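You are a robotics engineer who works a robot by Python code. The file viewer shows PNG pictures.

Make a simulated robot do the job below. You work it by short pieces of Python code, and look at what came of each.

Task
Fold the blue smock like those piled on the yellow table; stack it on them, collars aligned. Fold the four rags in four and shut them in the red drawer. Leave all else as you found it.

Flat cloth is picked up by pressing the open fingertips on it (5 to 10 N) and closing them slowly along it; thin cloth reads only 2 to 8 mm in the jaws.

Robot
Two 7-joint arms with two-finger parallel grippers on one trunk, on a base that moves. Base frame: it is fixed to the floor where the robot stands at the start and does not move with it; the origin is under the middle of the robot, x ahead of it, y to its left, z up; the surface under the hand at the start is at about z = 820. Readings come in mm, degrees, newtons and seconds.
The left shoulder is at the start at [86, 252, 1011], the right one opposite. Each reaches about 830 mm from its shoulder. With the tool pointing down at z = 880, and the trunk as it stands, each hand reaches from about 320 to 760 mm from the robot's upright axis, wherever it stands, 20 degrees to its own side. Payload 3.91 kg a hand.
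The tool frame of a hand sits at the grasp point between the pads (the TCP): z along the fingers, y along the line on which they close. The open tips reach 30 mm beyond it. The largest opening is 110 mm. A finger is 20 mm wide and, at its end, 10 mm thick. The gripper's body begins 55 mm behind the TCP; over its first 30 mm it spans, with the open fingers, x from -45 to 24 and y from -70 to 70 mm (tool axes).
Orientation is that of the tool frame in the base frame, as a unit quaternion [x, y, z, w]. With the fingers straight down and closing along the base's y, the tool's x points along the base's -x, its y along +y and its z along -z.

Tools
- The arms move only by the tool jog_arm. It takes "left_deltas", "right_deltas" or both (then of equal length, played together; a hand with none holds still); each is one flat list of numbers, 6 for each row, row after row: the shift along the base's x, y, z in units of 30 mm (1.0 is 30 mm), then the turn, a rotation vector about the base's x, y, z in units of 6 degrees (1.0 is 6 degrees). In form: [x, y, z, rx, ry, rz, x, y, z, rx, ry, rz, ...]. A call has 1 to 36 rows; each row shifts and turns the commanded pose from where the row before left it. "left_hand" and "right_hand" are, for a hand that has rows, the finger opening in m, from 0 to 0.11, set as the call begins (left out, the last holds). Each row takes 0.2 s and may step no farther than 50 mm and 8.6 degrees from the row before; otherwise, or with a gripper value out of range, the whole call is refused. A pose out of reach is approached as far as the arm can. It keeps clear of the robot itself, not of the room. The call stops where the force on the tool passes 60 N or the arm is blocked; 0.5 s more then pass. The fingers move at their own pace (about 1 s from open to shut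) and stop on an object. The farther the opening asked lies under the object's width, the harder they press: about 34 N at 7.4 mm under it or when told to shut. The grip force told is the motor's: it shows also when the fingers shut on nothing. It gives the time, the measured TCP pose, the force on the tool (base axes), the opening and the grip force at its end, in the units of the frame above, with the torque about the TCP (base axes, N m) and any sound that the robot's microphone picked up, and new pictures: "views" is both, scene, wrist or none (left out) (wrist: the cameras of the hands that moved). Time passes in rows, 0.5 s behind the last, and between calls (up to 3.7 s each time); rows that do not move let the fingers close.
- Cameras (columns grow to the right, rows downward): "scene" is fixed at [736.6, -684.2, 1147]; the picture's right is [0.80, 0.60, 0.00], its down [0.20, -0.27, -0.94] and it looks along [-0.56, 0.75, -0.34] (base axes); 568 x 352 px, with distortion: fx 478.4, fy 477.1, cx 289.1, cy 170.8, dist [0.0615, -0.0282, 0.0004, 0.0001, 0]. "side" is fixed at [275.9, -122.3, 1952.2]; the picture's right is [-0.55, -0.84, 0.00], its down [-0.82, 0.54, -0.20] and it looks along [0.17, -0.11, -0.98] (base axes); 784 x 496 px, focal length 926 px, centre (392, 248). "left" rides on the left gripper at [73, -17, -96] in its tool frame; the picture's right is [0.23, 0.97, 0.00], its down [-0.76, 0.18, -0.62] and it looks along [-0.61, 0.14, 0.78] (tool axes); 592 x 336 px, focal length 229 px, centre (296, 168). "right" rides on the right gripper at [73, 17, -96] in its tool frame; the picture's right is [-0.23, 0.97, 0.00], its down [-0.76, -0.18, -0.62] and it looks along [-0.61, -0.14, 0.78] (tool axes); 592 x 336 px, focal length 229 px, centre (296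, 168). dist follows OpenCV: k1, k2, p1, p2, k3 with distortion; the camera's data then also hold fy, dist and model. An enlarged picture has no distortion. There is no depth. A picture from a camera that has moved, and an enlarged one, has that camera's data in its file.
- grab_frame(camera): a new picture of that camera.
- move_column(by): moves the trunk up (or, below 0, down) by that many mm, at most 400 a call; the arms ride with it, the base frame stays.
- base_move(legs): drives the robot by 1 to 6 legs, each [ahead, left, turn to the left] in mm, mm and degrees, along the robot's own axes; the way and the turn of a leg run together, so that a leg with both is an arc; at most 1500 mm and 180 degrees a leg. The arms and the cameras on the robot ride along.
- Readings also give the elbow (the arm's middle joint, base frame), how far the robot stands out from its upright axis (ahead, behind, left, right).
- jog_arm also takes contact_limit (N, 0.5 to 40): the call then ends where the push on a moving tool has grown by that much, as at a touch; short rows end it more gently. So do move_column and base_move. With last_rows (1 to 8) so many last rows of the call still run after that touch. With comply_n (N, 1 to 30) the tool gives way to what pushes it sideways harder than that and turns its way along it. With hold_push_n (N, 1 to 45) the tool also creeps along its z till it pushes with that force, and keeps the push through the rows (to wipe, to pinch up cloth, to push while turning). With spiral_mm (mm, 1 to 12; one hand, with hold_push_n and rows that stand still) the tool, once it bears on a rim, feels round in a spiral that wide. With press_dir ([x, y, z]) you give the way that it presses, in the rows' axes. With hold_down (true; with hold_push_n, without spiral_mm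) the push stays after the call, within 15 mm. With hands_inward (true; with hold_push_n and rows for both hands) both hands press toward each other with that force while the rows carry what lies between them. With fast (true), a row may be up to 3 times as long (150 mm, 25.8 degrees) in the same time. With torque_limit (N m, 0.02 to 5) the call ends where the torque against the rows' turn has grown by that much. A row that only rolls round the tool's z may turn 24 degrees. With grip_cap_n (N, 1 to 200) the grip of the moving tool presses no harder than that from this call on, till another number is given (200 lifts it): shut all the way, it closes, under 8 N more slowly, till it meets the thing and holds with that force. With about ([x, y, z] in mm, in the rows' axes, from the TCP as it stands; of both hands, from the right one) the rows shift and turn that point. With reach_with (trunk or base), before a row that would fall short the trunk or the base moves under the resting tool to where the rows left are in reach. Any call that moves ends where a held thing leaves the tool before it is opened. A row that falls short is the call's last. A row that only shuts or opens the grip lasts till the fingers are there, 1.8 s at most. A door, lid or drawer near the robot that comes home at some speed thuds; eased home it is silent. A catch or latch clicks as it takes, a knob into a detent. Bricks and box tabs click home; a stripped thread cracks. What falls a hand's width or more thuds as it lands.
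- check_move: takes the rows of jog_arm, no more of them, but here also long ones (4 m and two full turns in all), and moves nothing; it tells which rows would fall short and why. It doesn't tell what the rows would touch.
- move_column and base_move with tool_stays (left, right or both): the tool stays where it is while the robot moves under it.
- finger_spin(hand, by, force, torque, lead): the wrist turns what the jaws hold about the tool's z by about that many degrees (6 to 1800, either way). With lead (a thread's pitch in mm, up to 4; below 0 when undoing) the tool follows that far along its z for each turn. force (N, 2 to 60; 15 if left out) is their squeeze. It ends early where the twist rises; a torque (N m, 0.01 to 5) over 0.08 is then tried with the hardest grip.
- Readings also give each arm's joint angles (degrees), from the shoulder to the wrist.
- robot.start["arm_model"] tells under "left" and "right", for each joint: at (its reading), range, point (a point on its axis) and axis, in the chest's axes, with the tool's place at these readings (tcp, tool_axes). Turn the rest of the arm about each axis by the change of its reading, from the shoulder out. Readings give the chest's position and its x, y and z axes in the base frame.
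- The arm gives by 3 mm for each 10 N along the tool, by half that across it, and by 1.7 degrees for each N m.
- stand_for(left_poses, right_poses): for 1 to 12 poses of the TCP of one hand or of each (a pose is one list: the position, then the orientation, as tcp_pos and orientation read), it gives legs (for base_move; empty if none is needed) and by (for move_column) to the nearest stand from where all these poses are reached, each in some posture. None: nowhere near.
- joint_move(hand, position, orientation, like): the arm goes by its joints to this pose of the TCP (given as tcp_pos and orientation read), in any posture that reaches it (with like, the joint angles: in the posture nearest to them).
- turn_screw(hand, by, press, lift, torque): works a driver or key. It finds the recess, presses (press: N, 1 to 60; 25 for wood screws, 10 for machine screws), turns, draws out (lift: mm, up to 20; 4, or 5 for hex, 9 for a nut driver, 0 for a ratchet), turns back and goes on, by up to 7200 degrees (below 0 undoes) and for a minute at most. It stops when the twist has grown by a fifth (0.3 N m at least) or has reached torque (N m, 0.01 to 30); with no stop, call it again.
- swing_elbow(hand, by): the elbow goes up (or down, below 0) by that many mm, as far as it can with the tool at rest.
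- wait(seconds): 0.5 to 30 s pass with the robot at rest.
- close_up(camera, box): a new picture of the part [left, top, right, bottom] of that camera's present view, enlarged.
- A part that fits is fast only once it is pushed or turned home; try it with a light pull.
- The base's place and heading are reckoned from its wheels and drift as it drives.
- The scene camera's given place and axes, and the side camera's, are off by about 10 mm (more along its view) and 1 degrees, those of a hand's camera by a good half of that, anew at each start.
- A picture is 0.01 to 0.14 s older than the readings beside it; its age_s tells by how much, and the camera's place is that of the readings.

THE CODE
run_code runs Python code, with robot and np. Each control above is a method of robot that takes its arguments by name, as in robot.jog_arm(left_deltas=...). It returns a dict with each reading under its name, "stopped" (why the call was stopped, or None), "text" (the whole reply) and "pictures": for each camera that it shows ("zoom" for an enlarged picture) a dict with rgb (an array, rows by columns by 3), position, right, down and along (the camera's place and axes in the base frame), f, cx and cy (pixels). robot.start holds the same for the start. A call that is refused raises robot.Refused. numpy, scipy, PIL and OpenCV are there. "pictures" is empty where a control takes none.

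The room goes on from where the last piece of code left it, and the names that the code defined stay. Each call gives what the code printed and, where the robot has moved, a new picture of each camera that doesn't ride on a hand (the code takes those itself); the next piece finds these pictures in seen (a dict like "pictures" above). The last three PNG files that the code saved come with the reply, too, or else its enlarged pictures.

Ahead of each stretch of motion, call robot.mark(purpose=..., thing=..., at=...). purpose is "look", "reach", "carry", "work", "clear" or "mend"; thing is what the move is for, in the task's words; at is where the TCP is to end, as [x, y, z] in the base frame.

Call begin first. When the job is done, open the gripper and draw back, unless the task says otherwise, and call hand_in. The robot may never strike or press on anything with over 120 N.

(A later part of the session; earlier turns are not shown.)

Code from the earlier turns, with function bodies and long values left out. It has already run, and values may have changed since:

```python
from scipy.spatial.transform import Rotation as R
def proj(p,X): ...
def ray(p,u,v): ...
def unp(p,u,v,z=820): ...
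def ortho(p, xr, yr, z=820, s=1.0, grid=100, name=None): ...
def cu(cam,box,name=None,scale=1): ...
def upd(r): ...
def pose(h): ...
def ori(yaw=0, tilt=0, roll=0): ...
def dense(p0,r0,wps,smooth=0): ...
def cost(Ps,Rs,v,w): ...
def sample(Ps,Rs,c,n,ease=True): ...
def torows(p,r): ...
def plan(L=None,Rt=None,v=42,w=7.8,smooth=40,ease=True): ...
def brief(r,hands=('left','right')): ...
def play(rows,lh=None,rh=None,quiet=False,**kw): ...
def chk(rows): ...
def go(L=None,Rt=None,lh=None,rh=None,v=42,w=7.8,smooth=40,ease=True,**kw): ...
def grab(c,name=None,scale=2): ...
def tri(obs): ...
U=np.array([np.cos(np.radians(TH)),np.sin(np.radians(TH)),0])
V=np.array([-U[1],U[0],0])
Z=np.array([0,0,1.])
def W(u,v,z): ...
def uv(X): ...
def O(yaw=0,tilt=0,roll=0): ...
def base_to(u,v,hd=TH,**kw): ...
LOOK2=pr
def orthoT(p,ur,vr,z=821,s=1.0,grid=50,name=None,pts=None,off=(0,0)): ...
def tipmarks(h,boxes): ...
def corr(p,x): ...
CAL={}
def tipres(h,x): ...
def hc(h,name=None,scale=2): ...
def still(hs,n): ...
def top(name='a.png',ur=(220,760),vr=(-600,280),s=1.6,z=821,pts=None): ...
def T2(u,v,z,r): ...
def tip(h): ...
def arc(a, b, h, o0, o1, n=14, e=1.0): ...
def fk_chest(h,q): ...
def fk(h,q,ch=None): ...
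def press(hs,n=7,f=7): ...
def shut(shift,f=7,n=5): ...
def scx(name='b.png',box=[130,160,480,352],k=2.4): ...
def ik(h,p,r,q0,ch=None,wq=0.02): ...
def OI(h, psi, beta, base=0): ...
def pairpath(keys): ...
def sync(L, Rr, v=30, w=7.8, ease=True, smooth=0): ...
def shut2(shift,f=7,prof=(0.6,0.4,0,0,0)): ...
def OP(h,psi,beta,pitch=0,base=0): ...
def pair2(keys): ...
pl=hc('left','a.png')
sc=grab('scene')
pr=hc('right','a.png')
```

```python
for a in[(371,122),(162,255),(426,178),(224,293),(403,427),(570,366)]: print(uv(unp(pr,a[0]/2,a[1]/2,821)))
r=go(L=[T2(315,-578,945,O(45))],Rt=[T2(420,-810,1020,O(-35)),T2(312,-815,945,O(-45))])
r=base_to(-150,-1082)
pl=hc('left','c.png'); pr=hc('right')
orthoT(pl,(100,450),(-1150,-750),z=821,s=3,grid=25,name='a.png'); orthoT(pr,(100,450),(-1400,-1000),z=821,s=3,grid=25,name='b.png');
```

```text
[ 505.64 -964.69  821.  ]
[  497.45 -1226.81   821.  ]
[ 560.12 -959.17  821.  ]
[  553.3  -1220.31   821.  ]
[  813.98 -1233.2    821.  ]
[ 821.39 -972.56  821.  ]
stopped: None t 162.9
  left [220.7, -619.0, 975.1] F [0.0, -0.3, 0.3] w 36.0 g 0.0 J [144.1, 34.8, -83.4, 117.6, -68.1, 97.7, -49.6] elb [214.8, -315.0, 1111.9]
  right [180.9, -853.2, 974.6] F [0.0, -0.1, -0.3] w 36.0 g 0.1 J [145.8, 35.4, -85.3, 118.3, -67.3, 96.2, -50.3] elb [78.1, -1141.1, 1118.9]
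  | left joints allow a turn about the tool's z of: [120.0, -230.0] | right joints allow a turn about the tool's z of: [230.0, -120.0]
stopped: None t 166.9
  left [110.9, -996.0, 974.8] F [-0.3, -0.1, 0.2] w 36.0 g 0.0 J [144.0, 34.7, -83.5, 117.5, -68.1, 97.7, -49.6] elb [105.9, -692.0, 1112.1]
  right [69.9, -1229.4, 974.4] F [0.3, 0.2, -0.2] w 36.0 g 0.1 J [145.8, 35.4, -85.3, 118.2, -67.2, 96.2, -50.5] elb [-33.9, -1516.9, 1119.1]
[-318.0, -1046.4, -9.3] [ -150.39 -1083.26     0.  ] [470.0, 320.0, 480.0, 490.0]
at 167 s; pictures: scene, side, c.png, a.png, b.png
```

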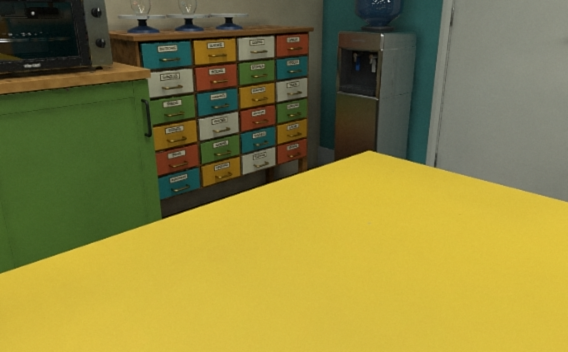

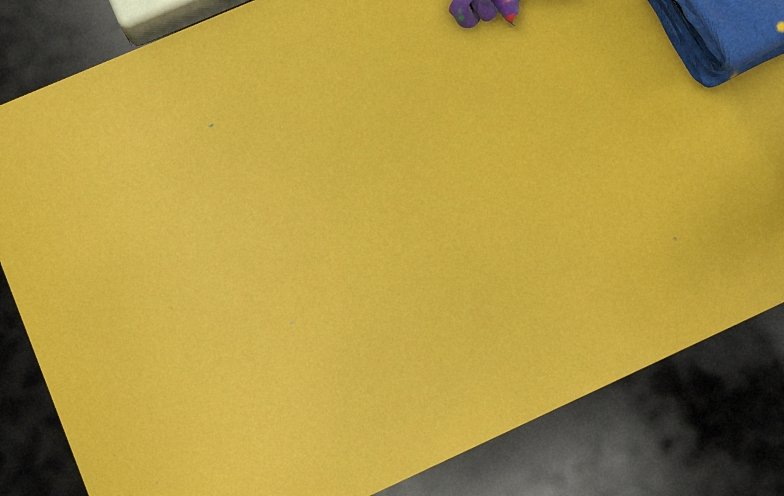

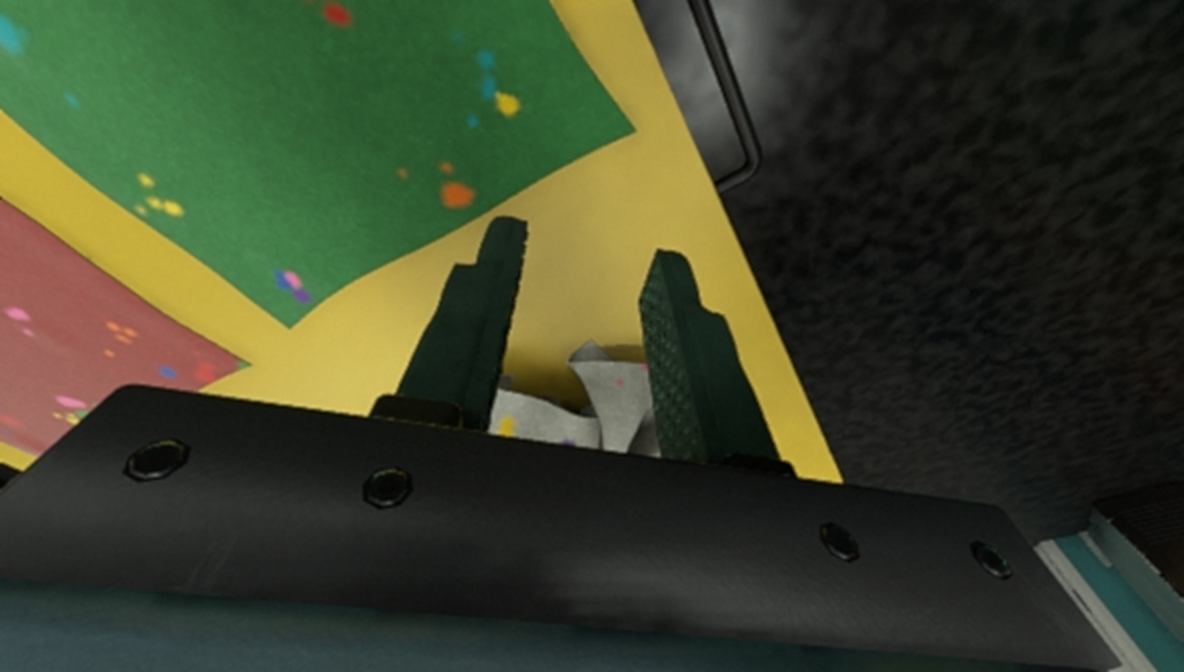

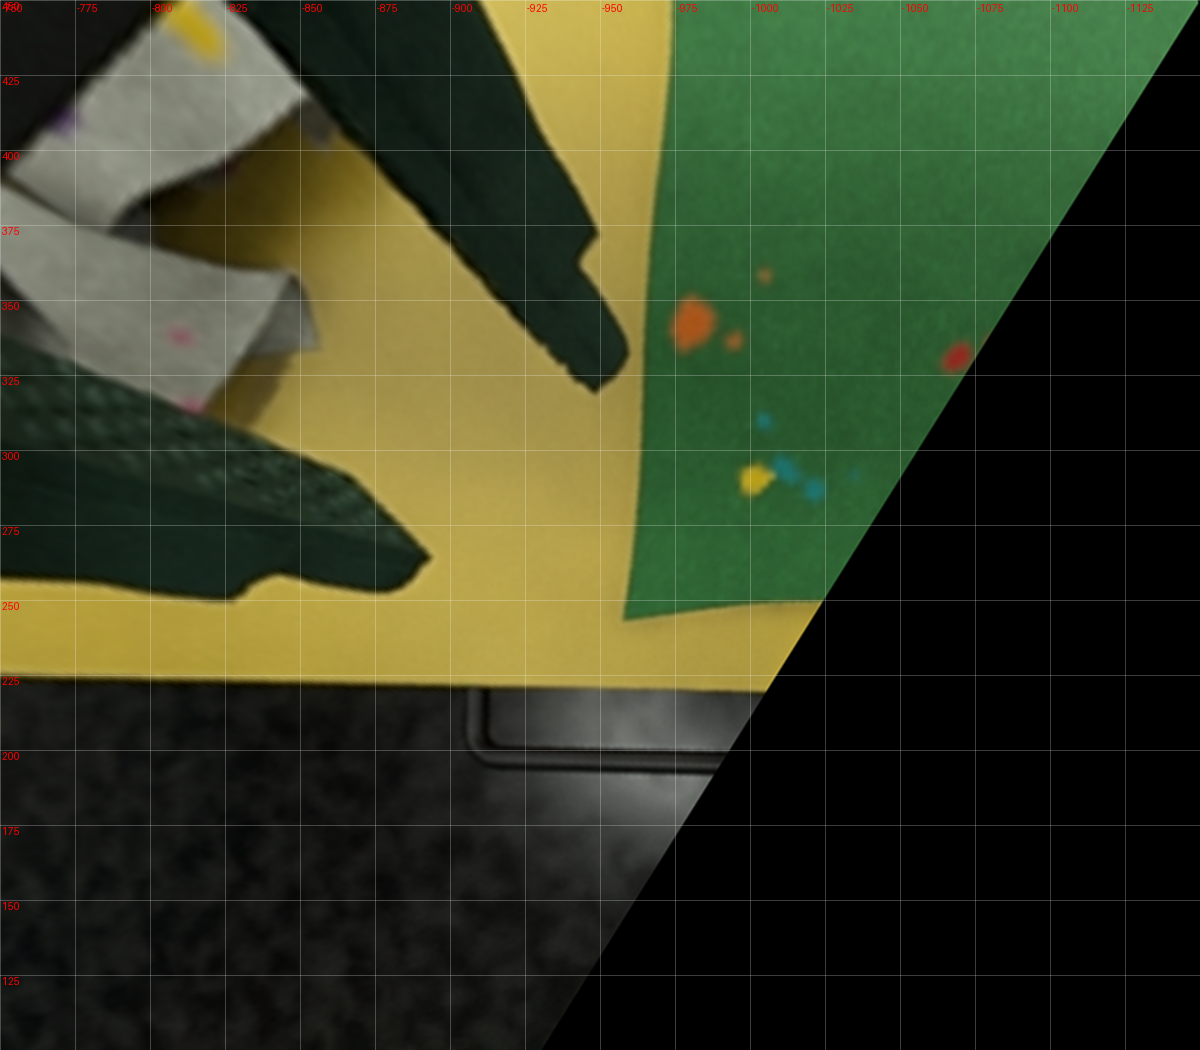

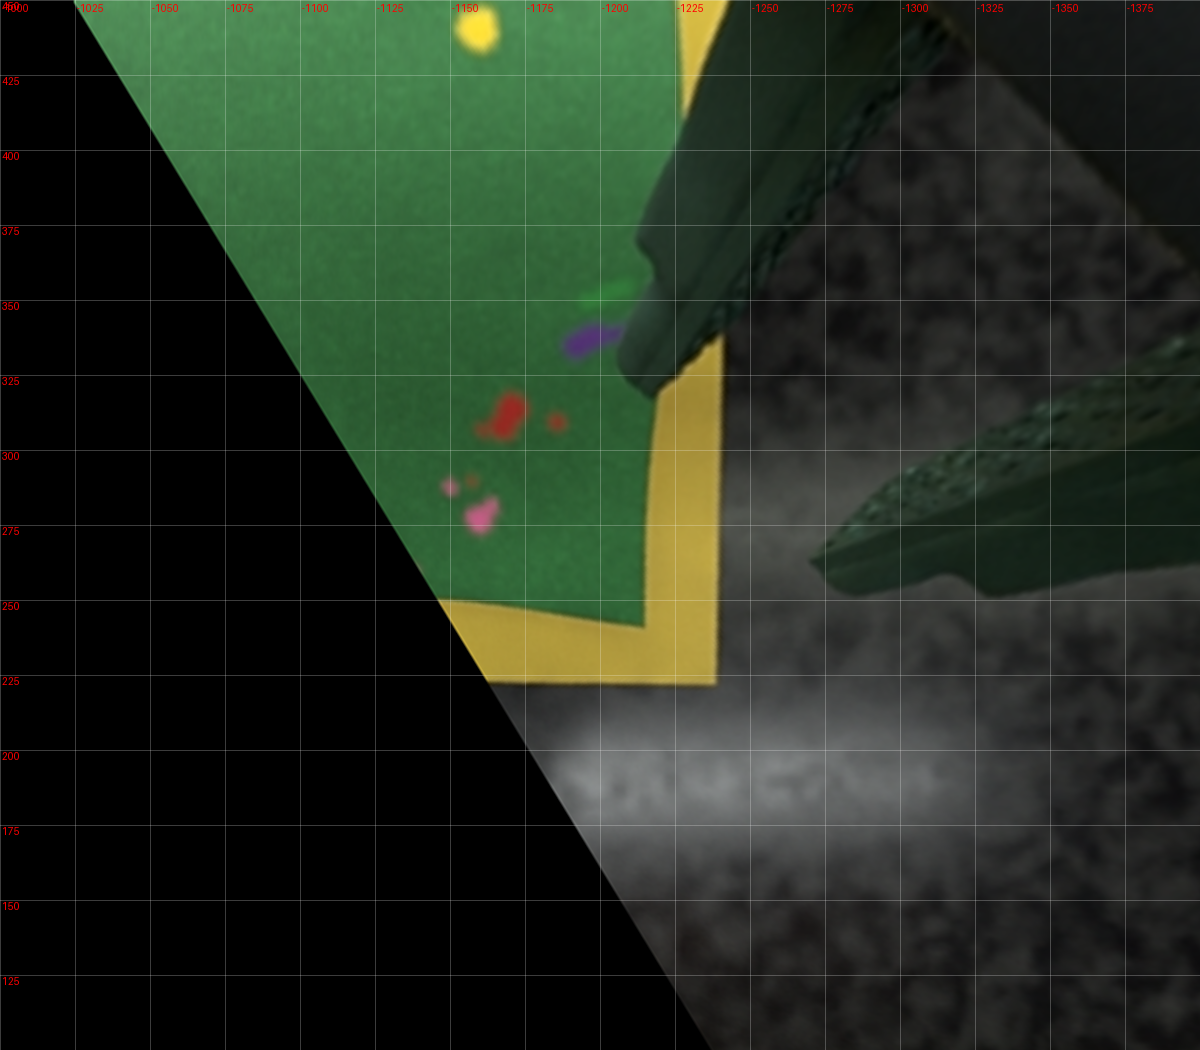

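```python
def pix(p,x,y,z=821,k=2): return uv(unp(p,x/k,y/k,z))[:2]
print(pix(pl,290,327),pix(pl,635,131),pix(pl,252,365))
def OC(yaw,phi=0,beta=0):
    # lean by beta so the wrist goes toward azimuth phi (fingers point the other way)
    d=np.cos(np.radians(phi))*U+np.sin(np.radians(phi))*V
    return R.from_rotvec(np.radians(beta)*np.cross(Z,d))*O(yaw)
def dv(phi): return np.array([np.cos(np.radians(phi)),np.sin(np.radians(phi))])
print(uv(OC(135,45,45).apply([0,0,1])))
cL=np.array([243.5,-958]); cR=np.array([241,-1215])
gL=cL-21*dv(135); gR=cR-21*dv(-135)
robot.mark(purpose='reach',thing='green rag',at=list(W(*gR,850)))
r=go(L=[T2(*gL,860,O(45)),T2(*gL,823,O(45))],Rt=[T2(*gR,860,O(-45)),T2(*gR,823,O(-45))],lh=26,rh=26,v=30)
r=press(['left','right'],6,7)
hc('left','a.png');hc('right','b.png');
```

```text
[ 499.43 -972.12] [ 243.98 -958.2 ] [ 552.91 -965.  ]
[-0.5  -0.5  -0.71]
stopped: None t 168.6
  left [102.5, -1002.1, 852.9] F [-0.2, -0.2, 0.3] w 26.0 g 0.1 J [132.3, 35.0, -92.3, 124.8, -84.2, 88.0, -45.2] elb [120.8, -694.1, 1050.0]
  right [64.7, -1225.7, 853.0] F [0.5, 0.0, 0.2] w 26.0 g 0.1 J [134.0, 35.7, -94.1, 125.2, -83.2, 86.9, -46.4] elb [-19.1, -1522.1, 1057.1]
  | left joints allow a turn about the tool's z of: [120.0, -220.0] | right joints allow a turn about the tool's z of: [220.0, -120.0]
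stopped: None t 169.9
  left [102.4, -1002.1, 849.9] F [0.3, 0.6, 7.4] w 26.0 g 0.0 J [131.9, 34.9, -92.5, 124.8, -84.7, 87.9, -45.1] elb [120.9, -694.0, 1047.8]
  right [64.6, -1225.9, 849.2] F [0.3, -1.2, 6.9] w 25.9 g 0.0 J [133.6, 35.7, -94.4, 125.3, -84.1, 86.6, -46.2] elb [-19.0, -1522.1, 1054.9]
  | left joints allow a turn about the tool's z of: [120.0, -230.0] | right joints allow a turn about the tool's z of: [220.0, -120.0]
at 170 s; pictures: scene, side, a.png, b.png
```

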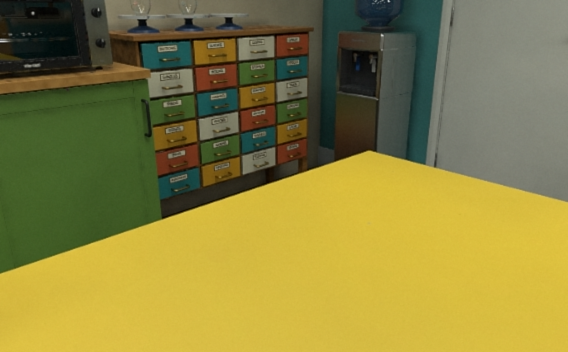

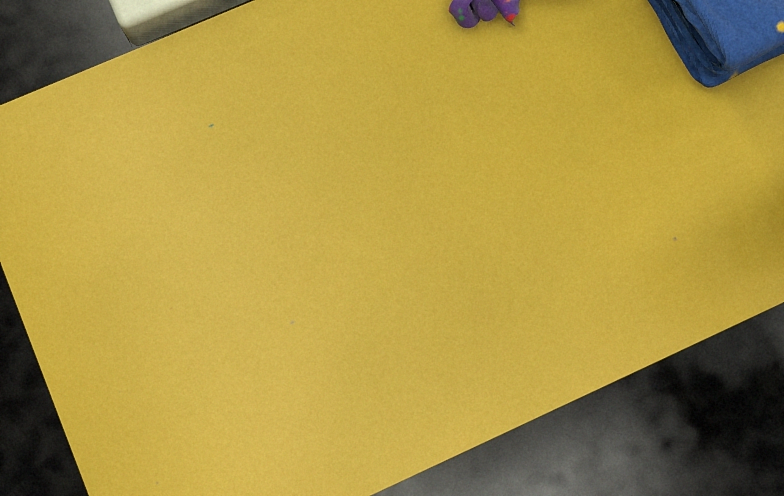

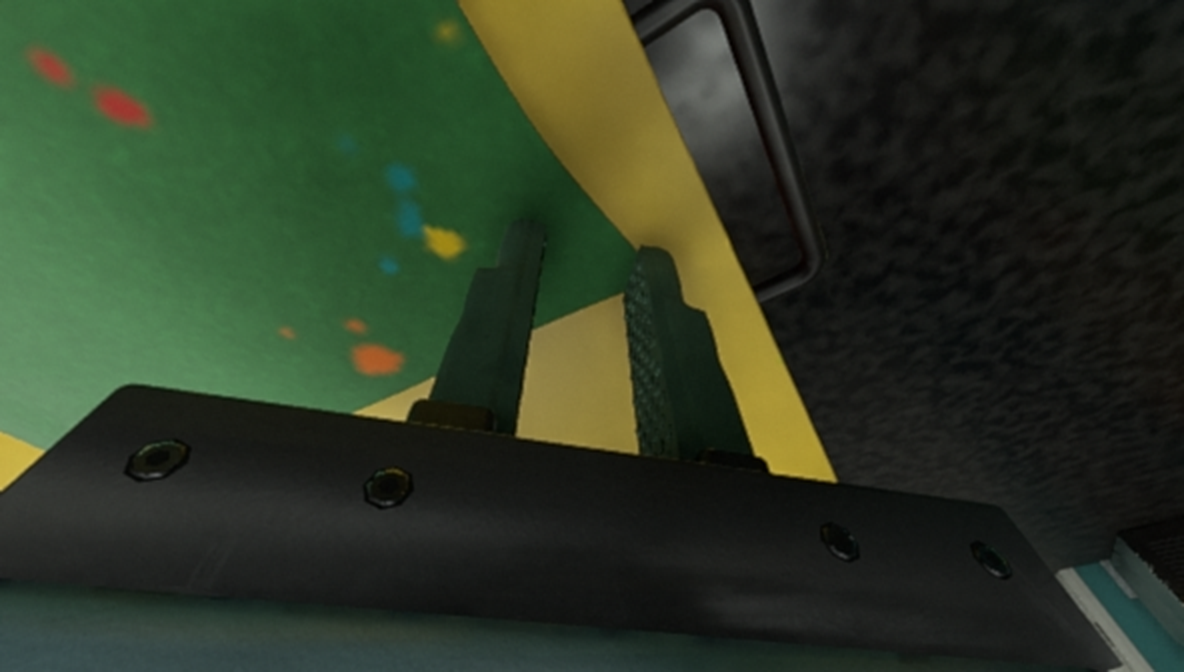

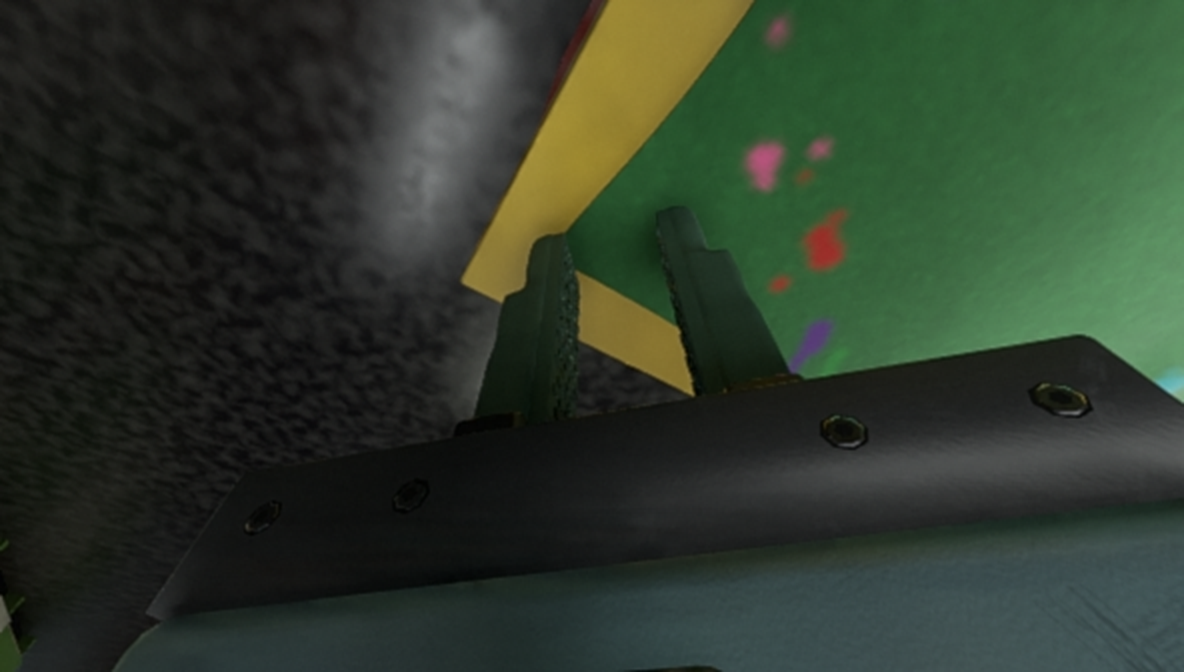

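```python
robot.mark(purpose='work',thing='fold the green rag in half',at=list(W(490,-1215,850)))
r=shut2({'left':-11*dv(135),'right':-11*dv(-135)})
hc('left','a.png');hc('right','b.png')
print(tip('left'),tip('right'))
def foldpath(h,b,yaw0,yaw1,phi1,beta1,H,zend,n=9,beta0=0,phi0=None):
    a=tip(h); out=[]
    for t in np.linspace(0,1,n+1)[1:]:
        s=(1-np.cos(np.pi*t))/2; q=a[:2]+(np.array(b)-a[:2])*s
        z=a[2]+(zend-a[2])*s+H*np.sin(np.pi*t)**1.15 if t<1 else zend
        ph=phi1 if phi0 is None else phi0+(phi1-phi0)*t
        out.append(T2(*q,z,OC(yaw0+(yaw1-yaw0)*t,ph,beta0+(beta1-beta0)*t)))
    return out
eL=np.array([501,-970])-33*dv(45); eR=np.array([499,-1226])-33*dv(-45)
rows=sync(foldpath('left',eL,45,135,45,45,85,833,phi0=90),foldpath('right',eR,-45,-135,-45,45,85,833,phi0=-90),v=22); c=chk(rows)
```

```text
stopped: None t 171.1
  left [108.3, -1010.3, 850.0] F [-0.4, 1.1, 7.0] w 0.0 g 27.1 J [131.7, 33.4, -92.4, 122.8, -84.8, 88.0, -45.7] elb [124.1, -702.1, 1047.0]
  right [72.9, -1219.4, 849.3] F [-1.0, -0.4, 6.7] w 2.2 g 33.9 J [133.2, 34.3, -94.2, 123.2, -84.0, 86.6, -46.9] elb [-14.0, -1516.0, 1053.9]
  | left joints allow a turn about the tool's z of: [120.0, -220.0] | right joints allow a turn about the tool's z of: [220.0, -120.0]
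[ 265.17 -980.97  820.  ] [  262.78 -1192.93   819.3 ]
left hand would fall short: row 16 (row 16: the arm is stretched; short by 8.0 mm and 3.0 degrees; the last pose is in reach with the trunk moved by -50.0 mm; with reach_with the robot looks for a place from which the rows are in reach)
right hand would fall short: row 16 (row 16: the arm is stretched; short by 9.0 mm and 4.0 degrees; the last pose is in reach with the trunk moved by -50.0 mm; with reach_with the robot looks for a place from which the rows are in reach)
at 171 s; pictures: scene, side, a.png, b.png
```

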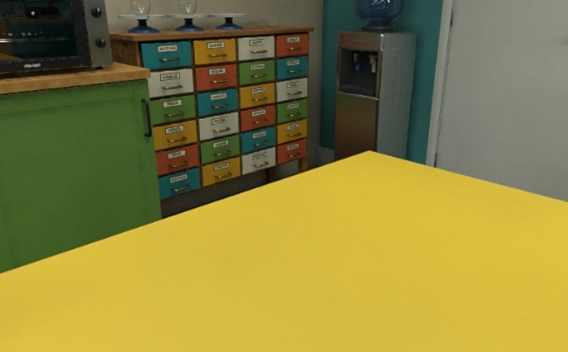

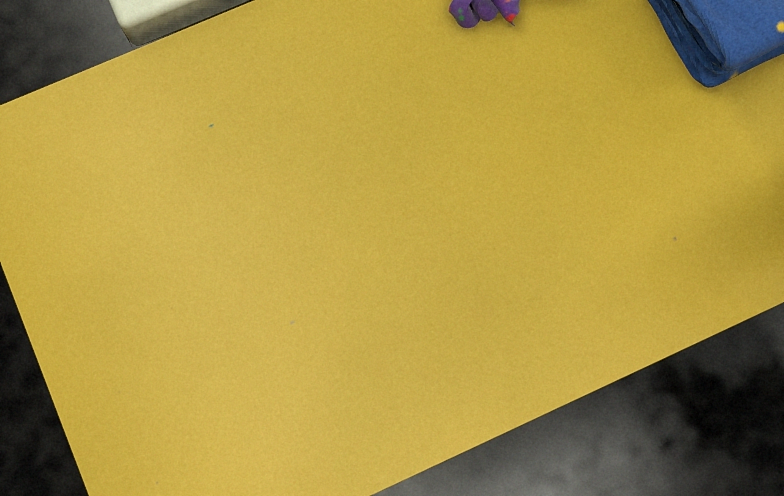

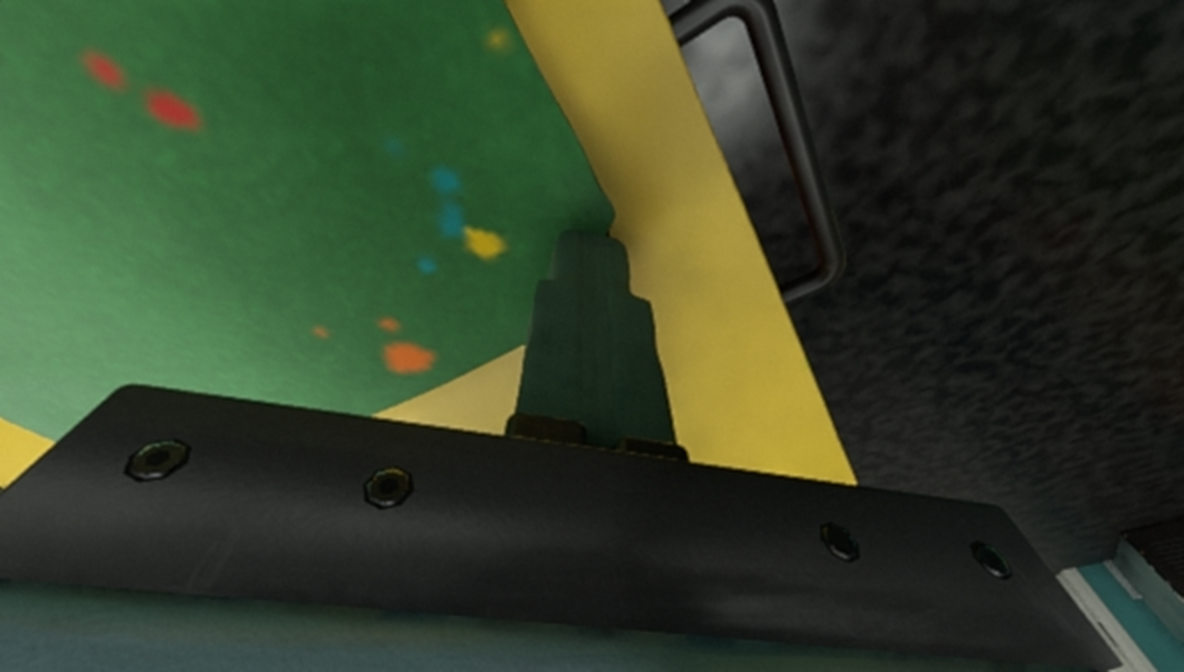

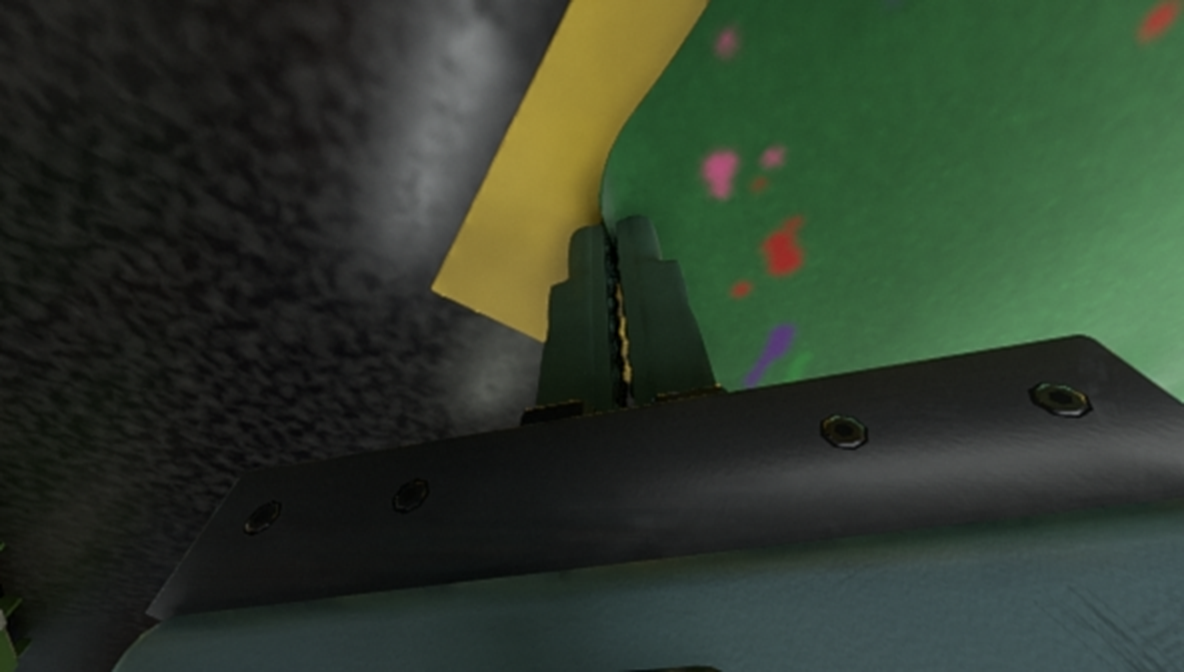

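```python
robot.mark(purpose='mend',thing='left corner of the green rag',at=list(W(265,-981,850)))
r=go(L=[T2(265,-981,832,O(45))],v=12,quiet=True)
r=go(L=[T2(265,-981,838,O(45))],lh=34,v=3,ease=False)
p=hc('left','a.png'); orthoT(p,(210,330),(-1050,-910),z=821,s=7,grid=10,name='b.png');
```

```text
stopped: None t 173.8
  left [108.2, -1010.1, 868.0] F [-0.1, -0.5, 0.4] w 34.0 g 0.0 J [133.1, 33.7, -90.5, 122.4, -82.2, 89.4, -46.1] elb [122.2, -699.8, 1055.0]
  | left joints allow a turn about the tool's z of: [120.0, -220.0]
at 174 s; pictures: scene, side, a.png, b.png
```

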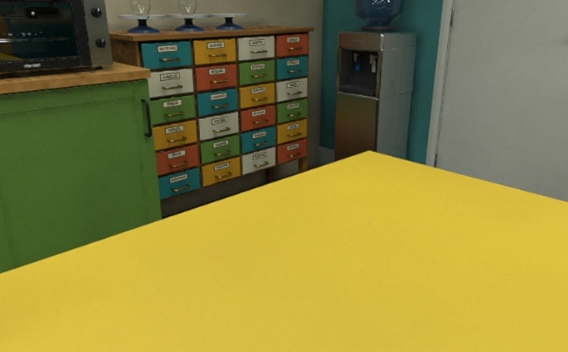

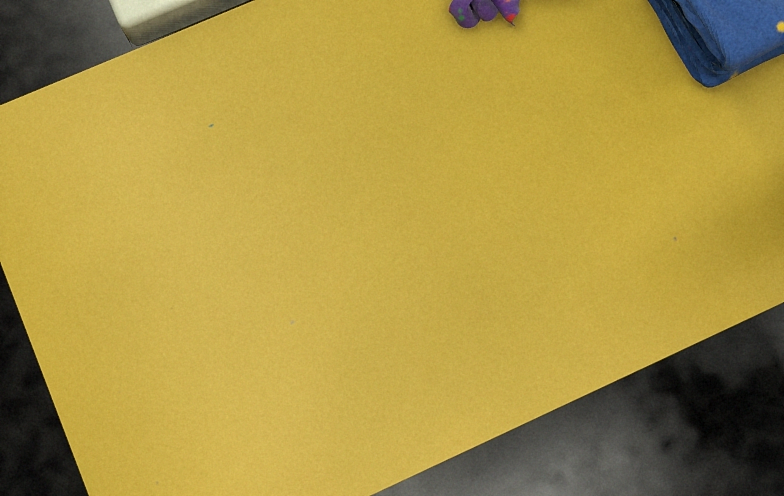

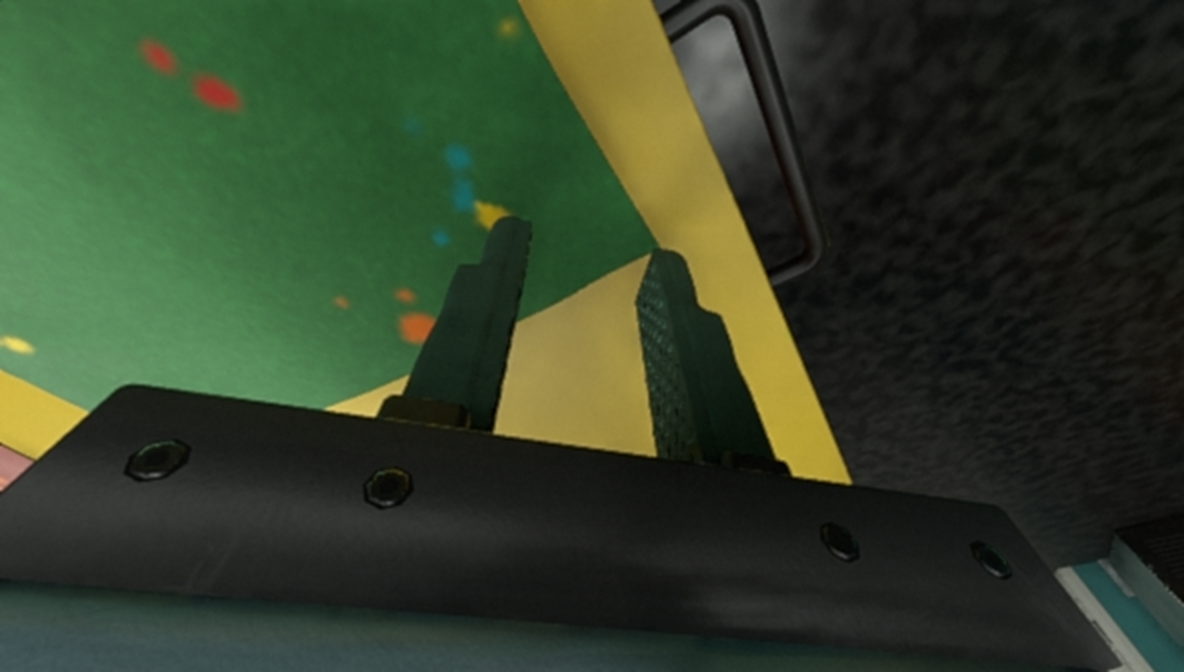

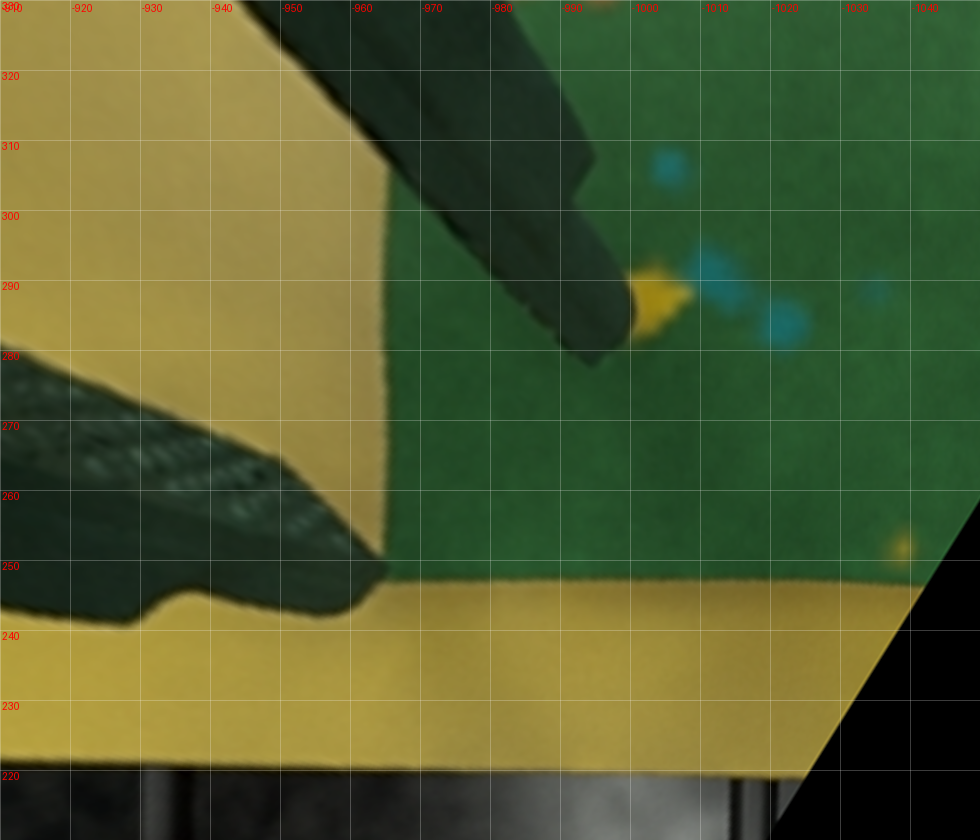

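```python
cL=np.array([247,-964.]); gL=cL-29*dv(135)
r=go(L=[T2(*gL,822.5,O(45))],v=12,quiet=True)
r=press(['left'],5,9)
r=shut2({'left':-13*dv(135)},f=9)
hc('left','a.png');
```

```text
stopped: None t 176.0
  left [110.1, -1014.6, 849.9] F [0.8, 0.4, 9.6] w 33.8 g 0.0 J [131.1, 32.5, -91.9, 121.6, -84.8, 88.7, -45.4] elb [126.0, -706.9, 1044.8]
  | left joints allow a turn about the tool's z of: [120.0, -220.0]
stopped: None t 177.4
  left [117.6, -1025.7, 849.9] F [0.1, -0.3, 9.1] w 2.2 g 29.5 J [130.9, 30.6, -91.8, 118.9, -84.8, 88.8, -46.1] elb [129.1, -718.2, 1043.9]
  | left joints allow a turn about the tool's z of: [120.0, -220.0]
at 178 s; pictures: scene, side, a.png
```

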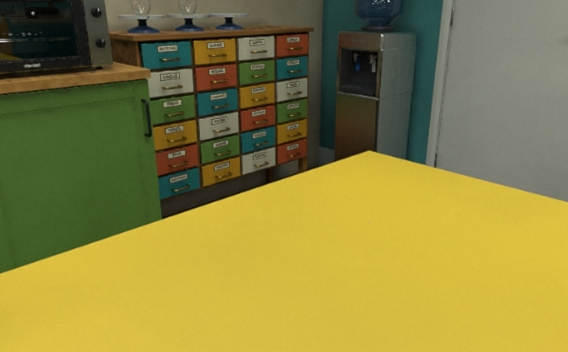

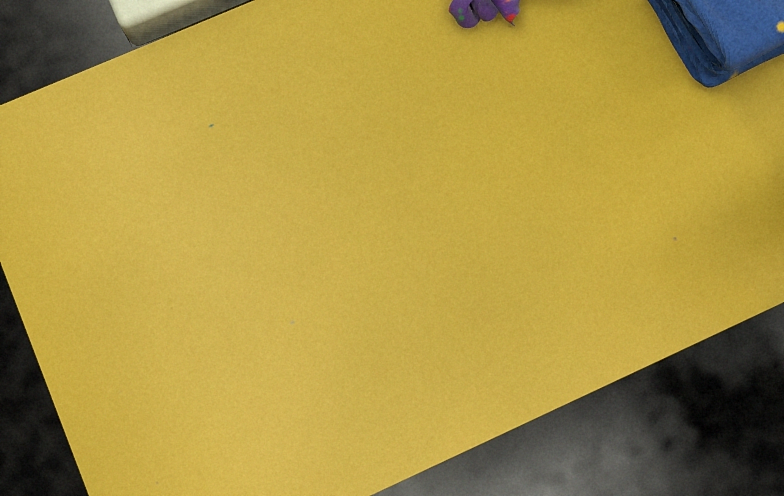

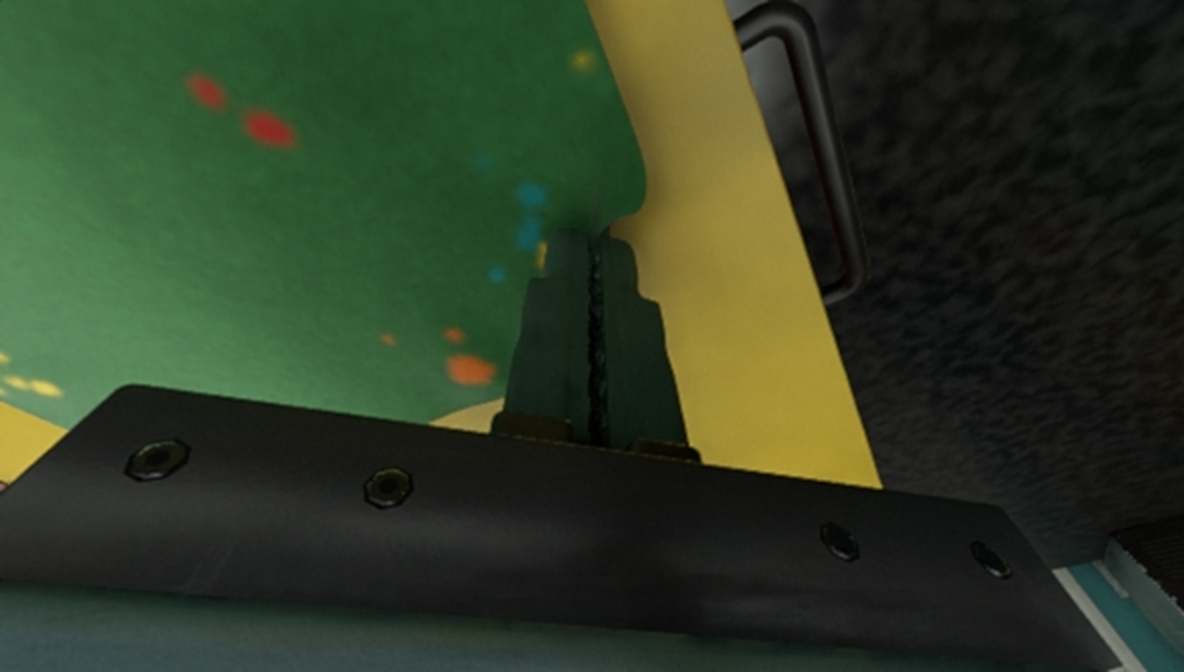

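```python
eL=np.array([500,-971])-45*dv(45); eR=np.array([499,-1226])-33*dv(-45)
rows=sync(foldpath('left',eL,45,135,55,33,80,831,phi0=90),foldpath('right',eR,-45,-135,-58,40,82,831,phi0=-90),v=22); c=chk(rows)
if 'every row' in c['text']:
    robot.mark(purpose='work',thing='fold the green rag in half',at=list(W(*eR,855)))
    r=play(rows)
    pl=hc('left','a.png');pr=hc('right','b.png')
```

```text
every row is in reach
stopped: None t 181.2
  left [317.8, -1051.0, 852.8] F [0.1, -0.3, 0.6] w 1.6 g 27.7 J [123.2, 17.9, -86.3, 51.1, -60.3, 91.9, -10.4] elb [142.9, -791.2, 1005.9]
  right [290.0, -1280.5, 851.3] F [1.9, 0.4, 0.6] w 2.2 g 34.1 J [122.4, 19.5, -87.4, 43.6, -53.0, 94.9, -19.7] elb [33.0, -1441.9, 1001.1]
  | left joints allow a turn about the tool's z of: [160.0, -190.0] | right joints allow a turn about the tool's z of: [200.0, -150.0]
at 183 s; pictures: scene, side, a.png, b.png
```

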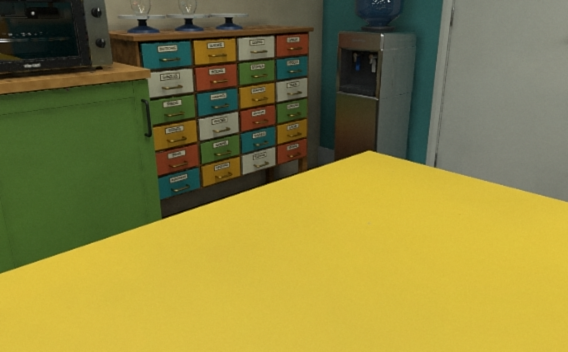

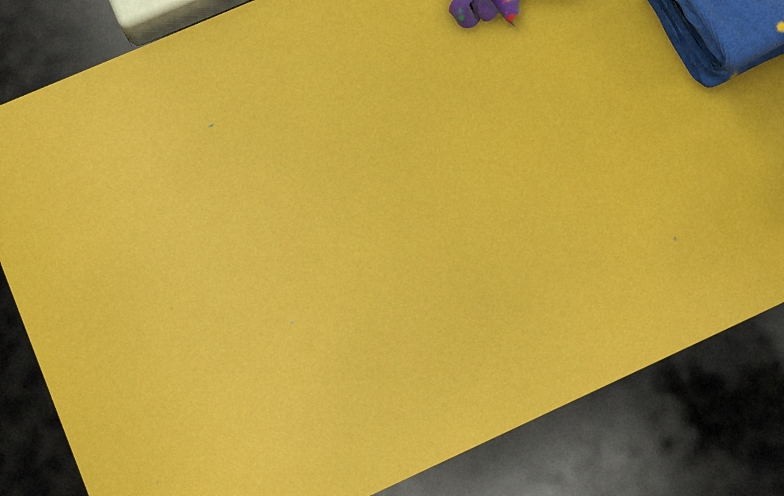

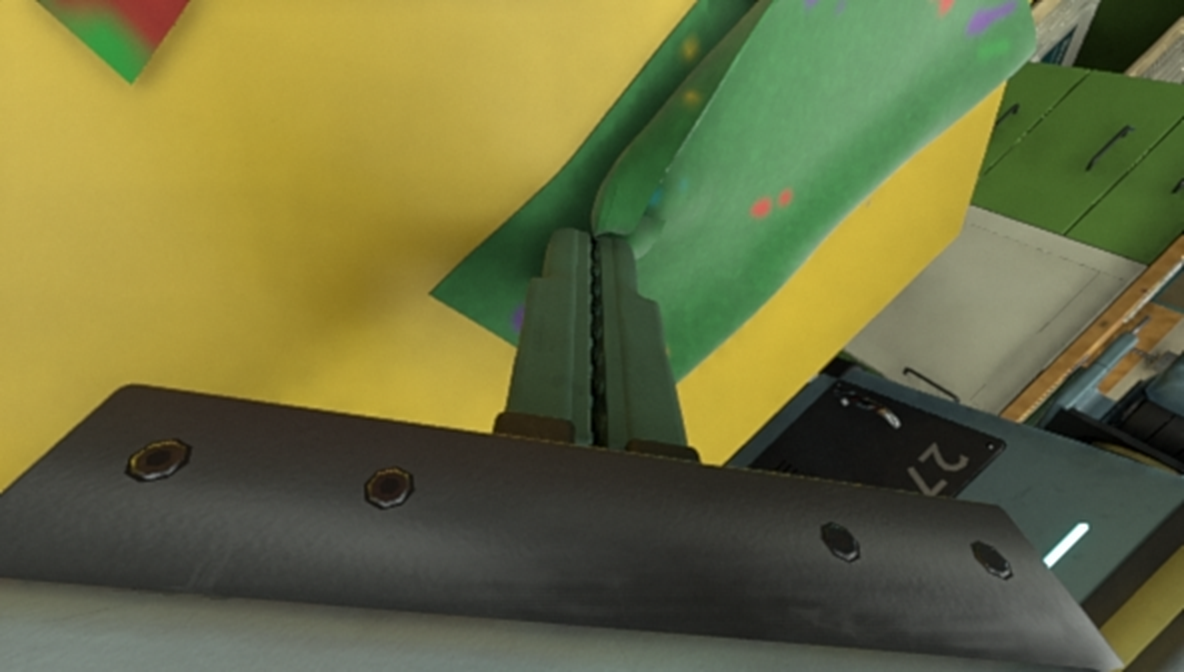

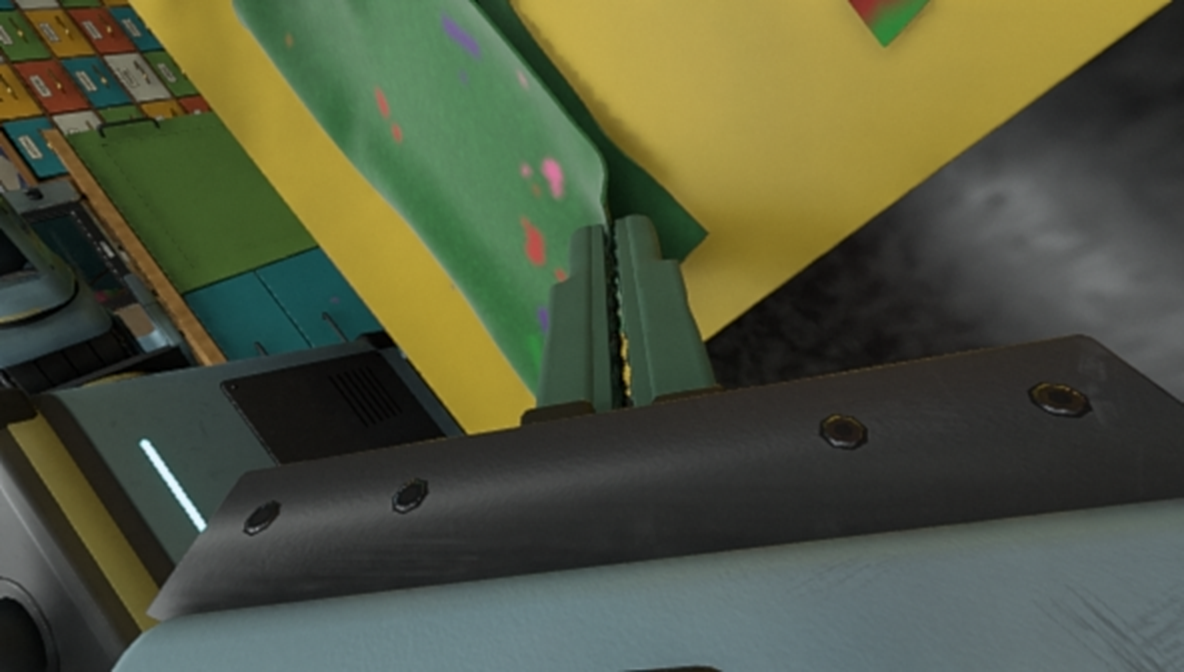

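```python
def release(d,op=12,dist=42,rise=60,dz=-2):
    # d: hand -> outward azimuth
    L={};M={}
    for h,phi in d.items():
        a=tip(h); r0=pose(h)[1]; q=a[:2]+dist*dv(phi)
        L[h]=[T2(*(a[:2]+3*dv(phi)),a[2]+1,r0),T2(*q,a[2]+dz,r0)]
    return play(sync(L.get('left'),L.get('right'),v=9,ease=True),lh=op if 'left' in d else None,rh=op if 'right' in d else None,quiet=True)
robot.mark(purpose='clear',thing='green rag',at=list(W(480,-1230,930)))
r=release({'left':40,'right':-45})
r=go(L=[T2(500,-972,880,OC(130,55,25)),T2(440,-980,930,OC(80,55,0))],Rt=[T2(505,-1230,880,OC(-130,-58,25)),T2(440,-1200,930,OC(-80,0,0))],lh=36,rh=36)
pl=hc('left','c.png');pr=hc('right')
orthoT(pl,(320,560),(-1260,-920),z=823,s=3.5,grid=25,name='a.png'); orthoT(pr,(320,560),(-1260,-920),z=823,s=3.5,grid=25,name='b.png');
```

```text
stopped: None t 188.3
  left [282.7, -1036.1, 956.8] F [0.1, -0.1, 0.2] w 36.0 g 0.0 J [140.3, 20.8, -90.9, 76.4, -77.4, 97.9, -43.4] elb [131.0, -771.9, 1099.1]
  right [248.0, -1254.6, 959.6] F [0.6, -0.1, 0.1] w 36.1 g 0.0 J [143.1, 21.6, -94.9, 76.3, -74.0, 95.8, -45.6] elb [14.0, -1451.1, 1111.0]
  | left joints allow a turn about the tool's z of: [130.0, -220.0] | right joints allow a turn about the tool's z of: [230.0, -120.0]
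at 188 s; pictures: scene, side, c.png, a.png, b.png
```

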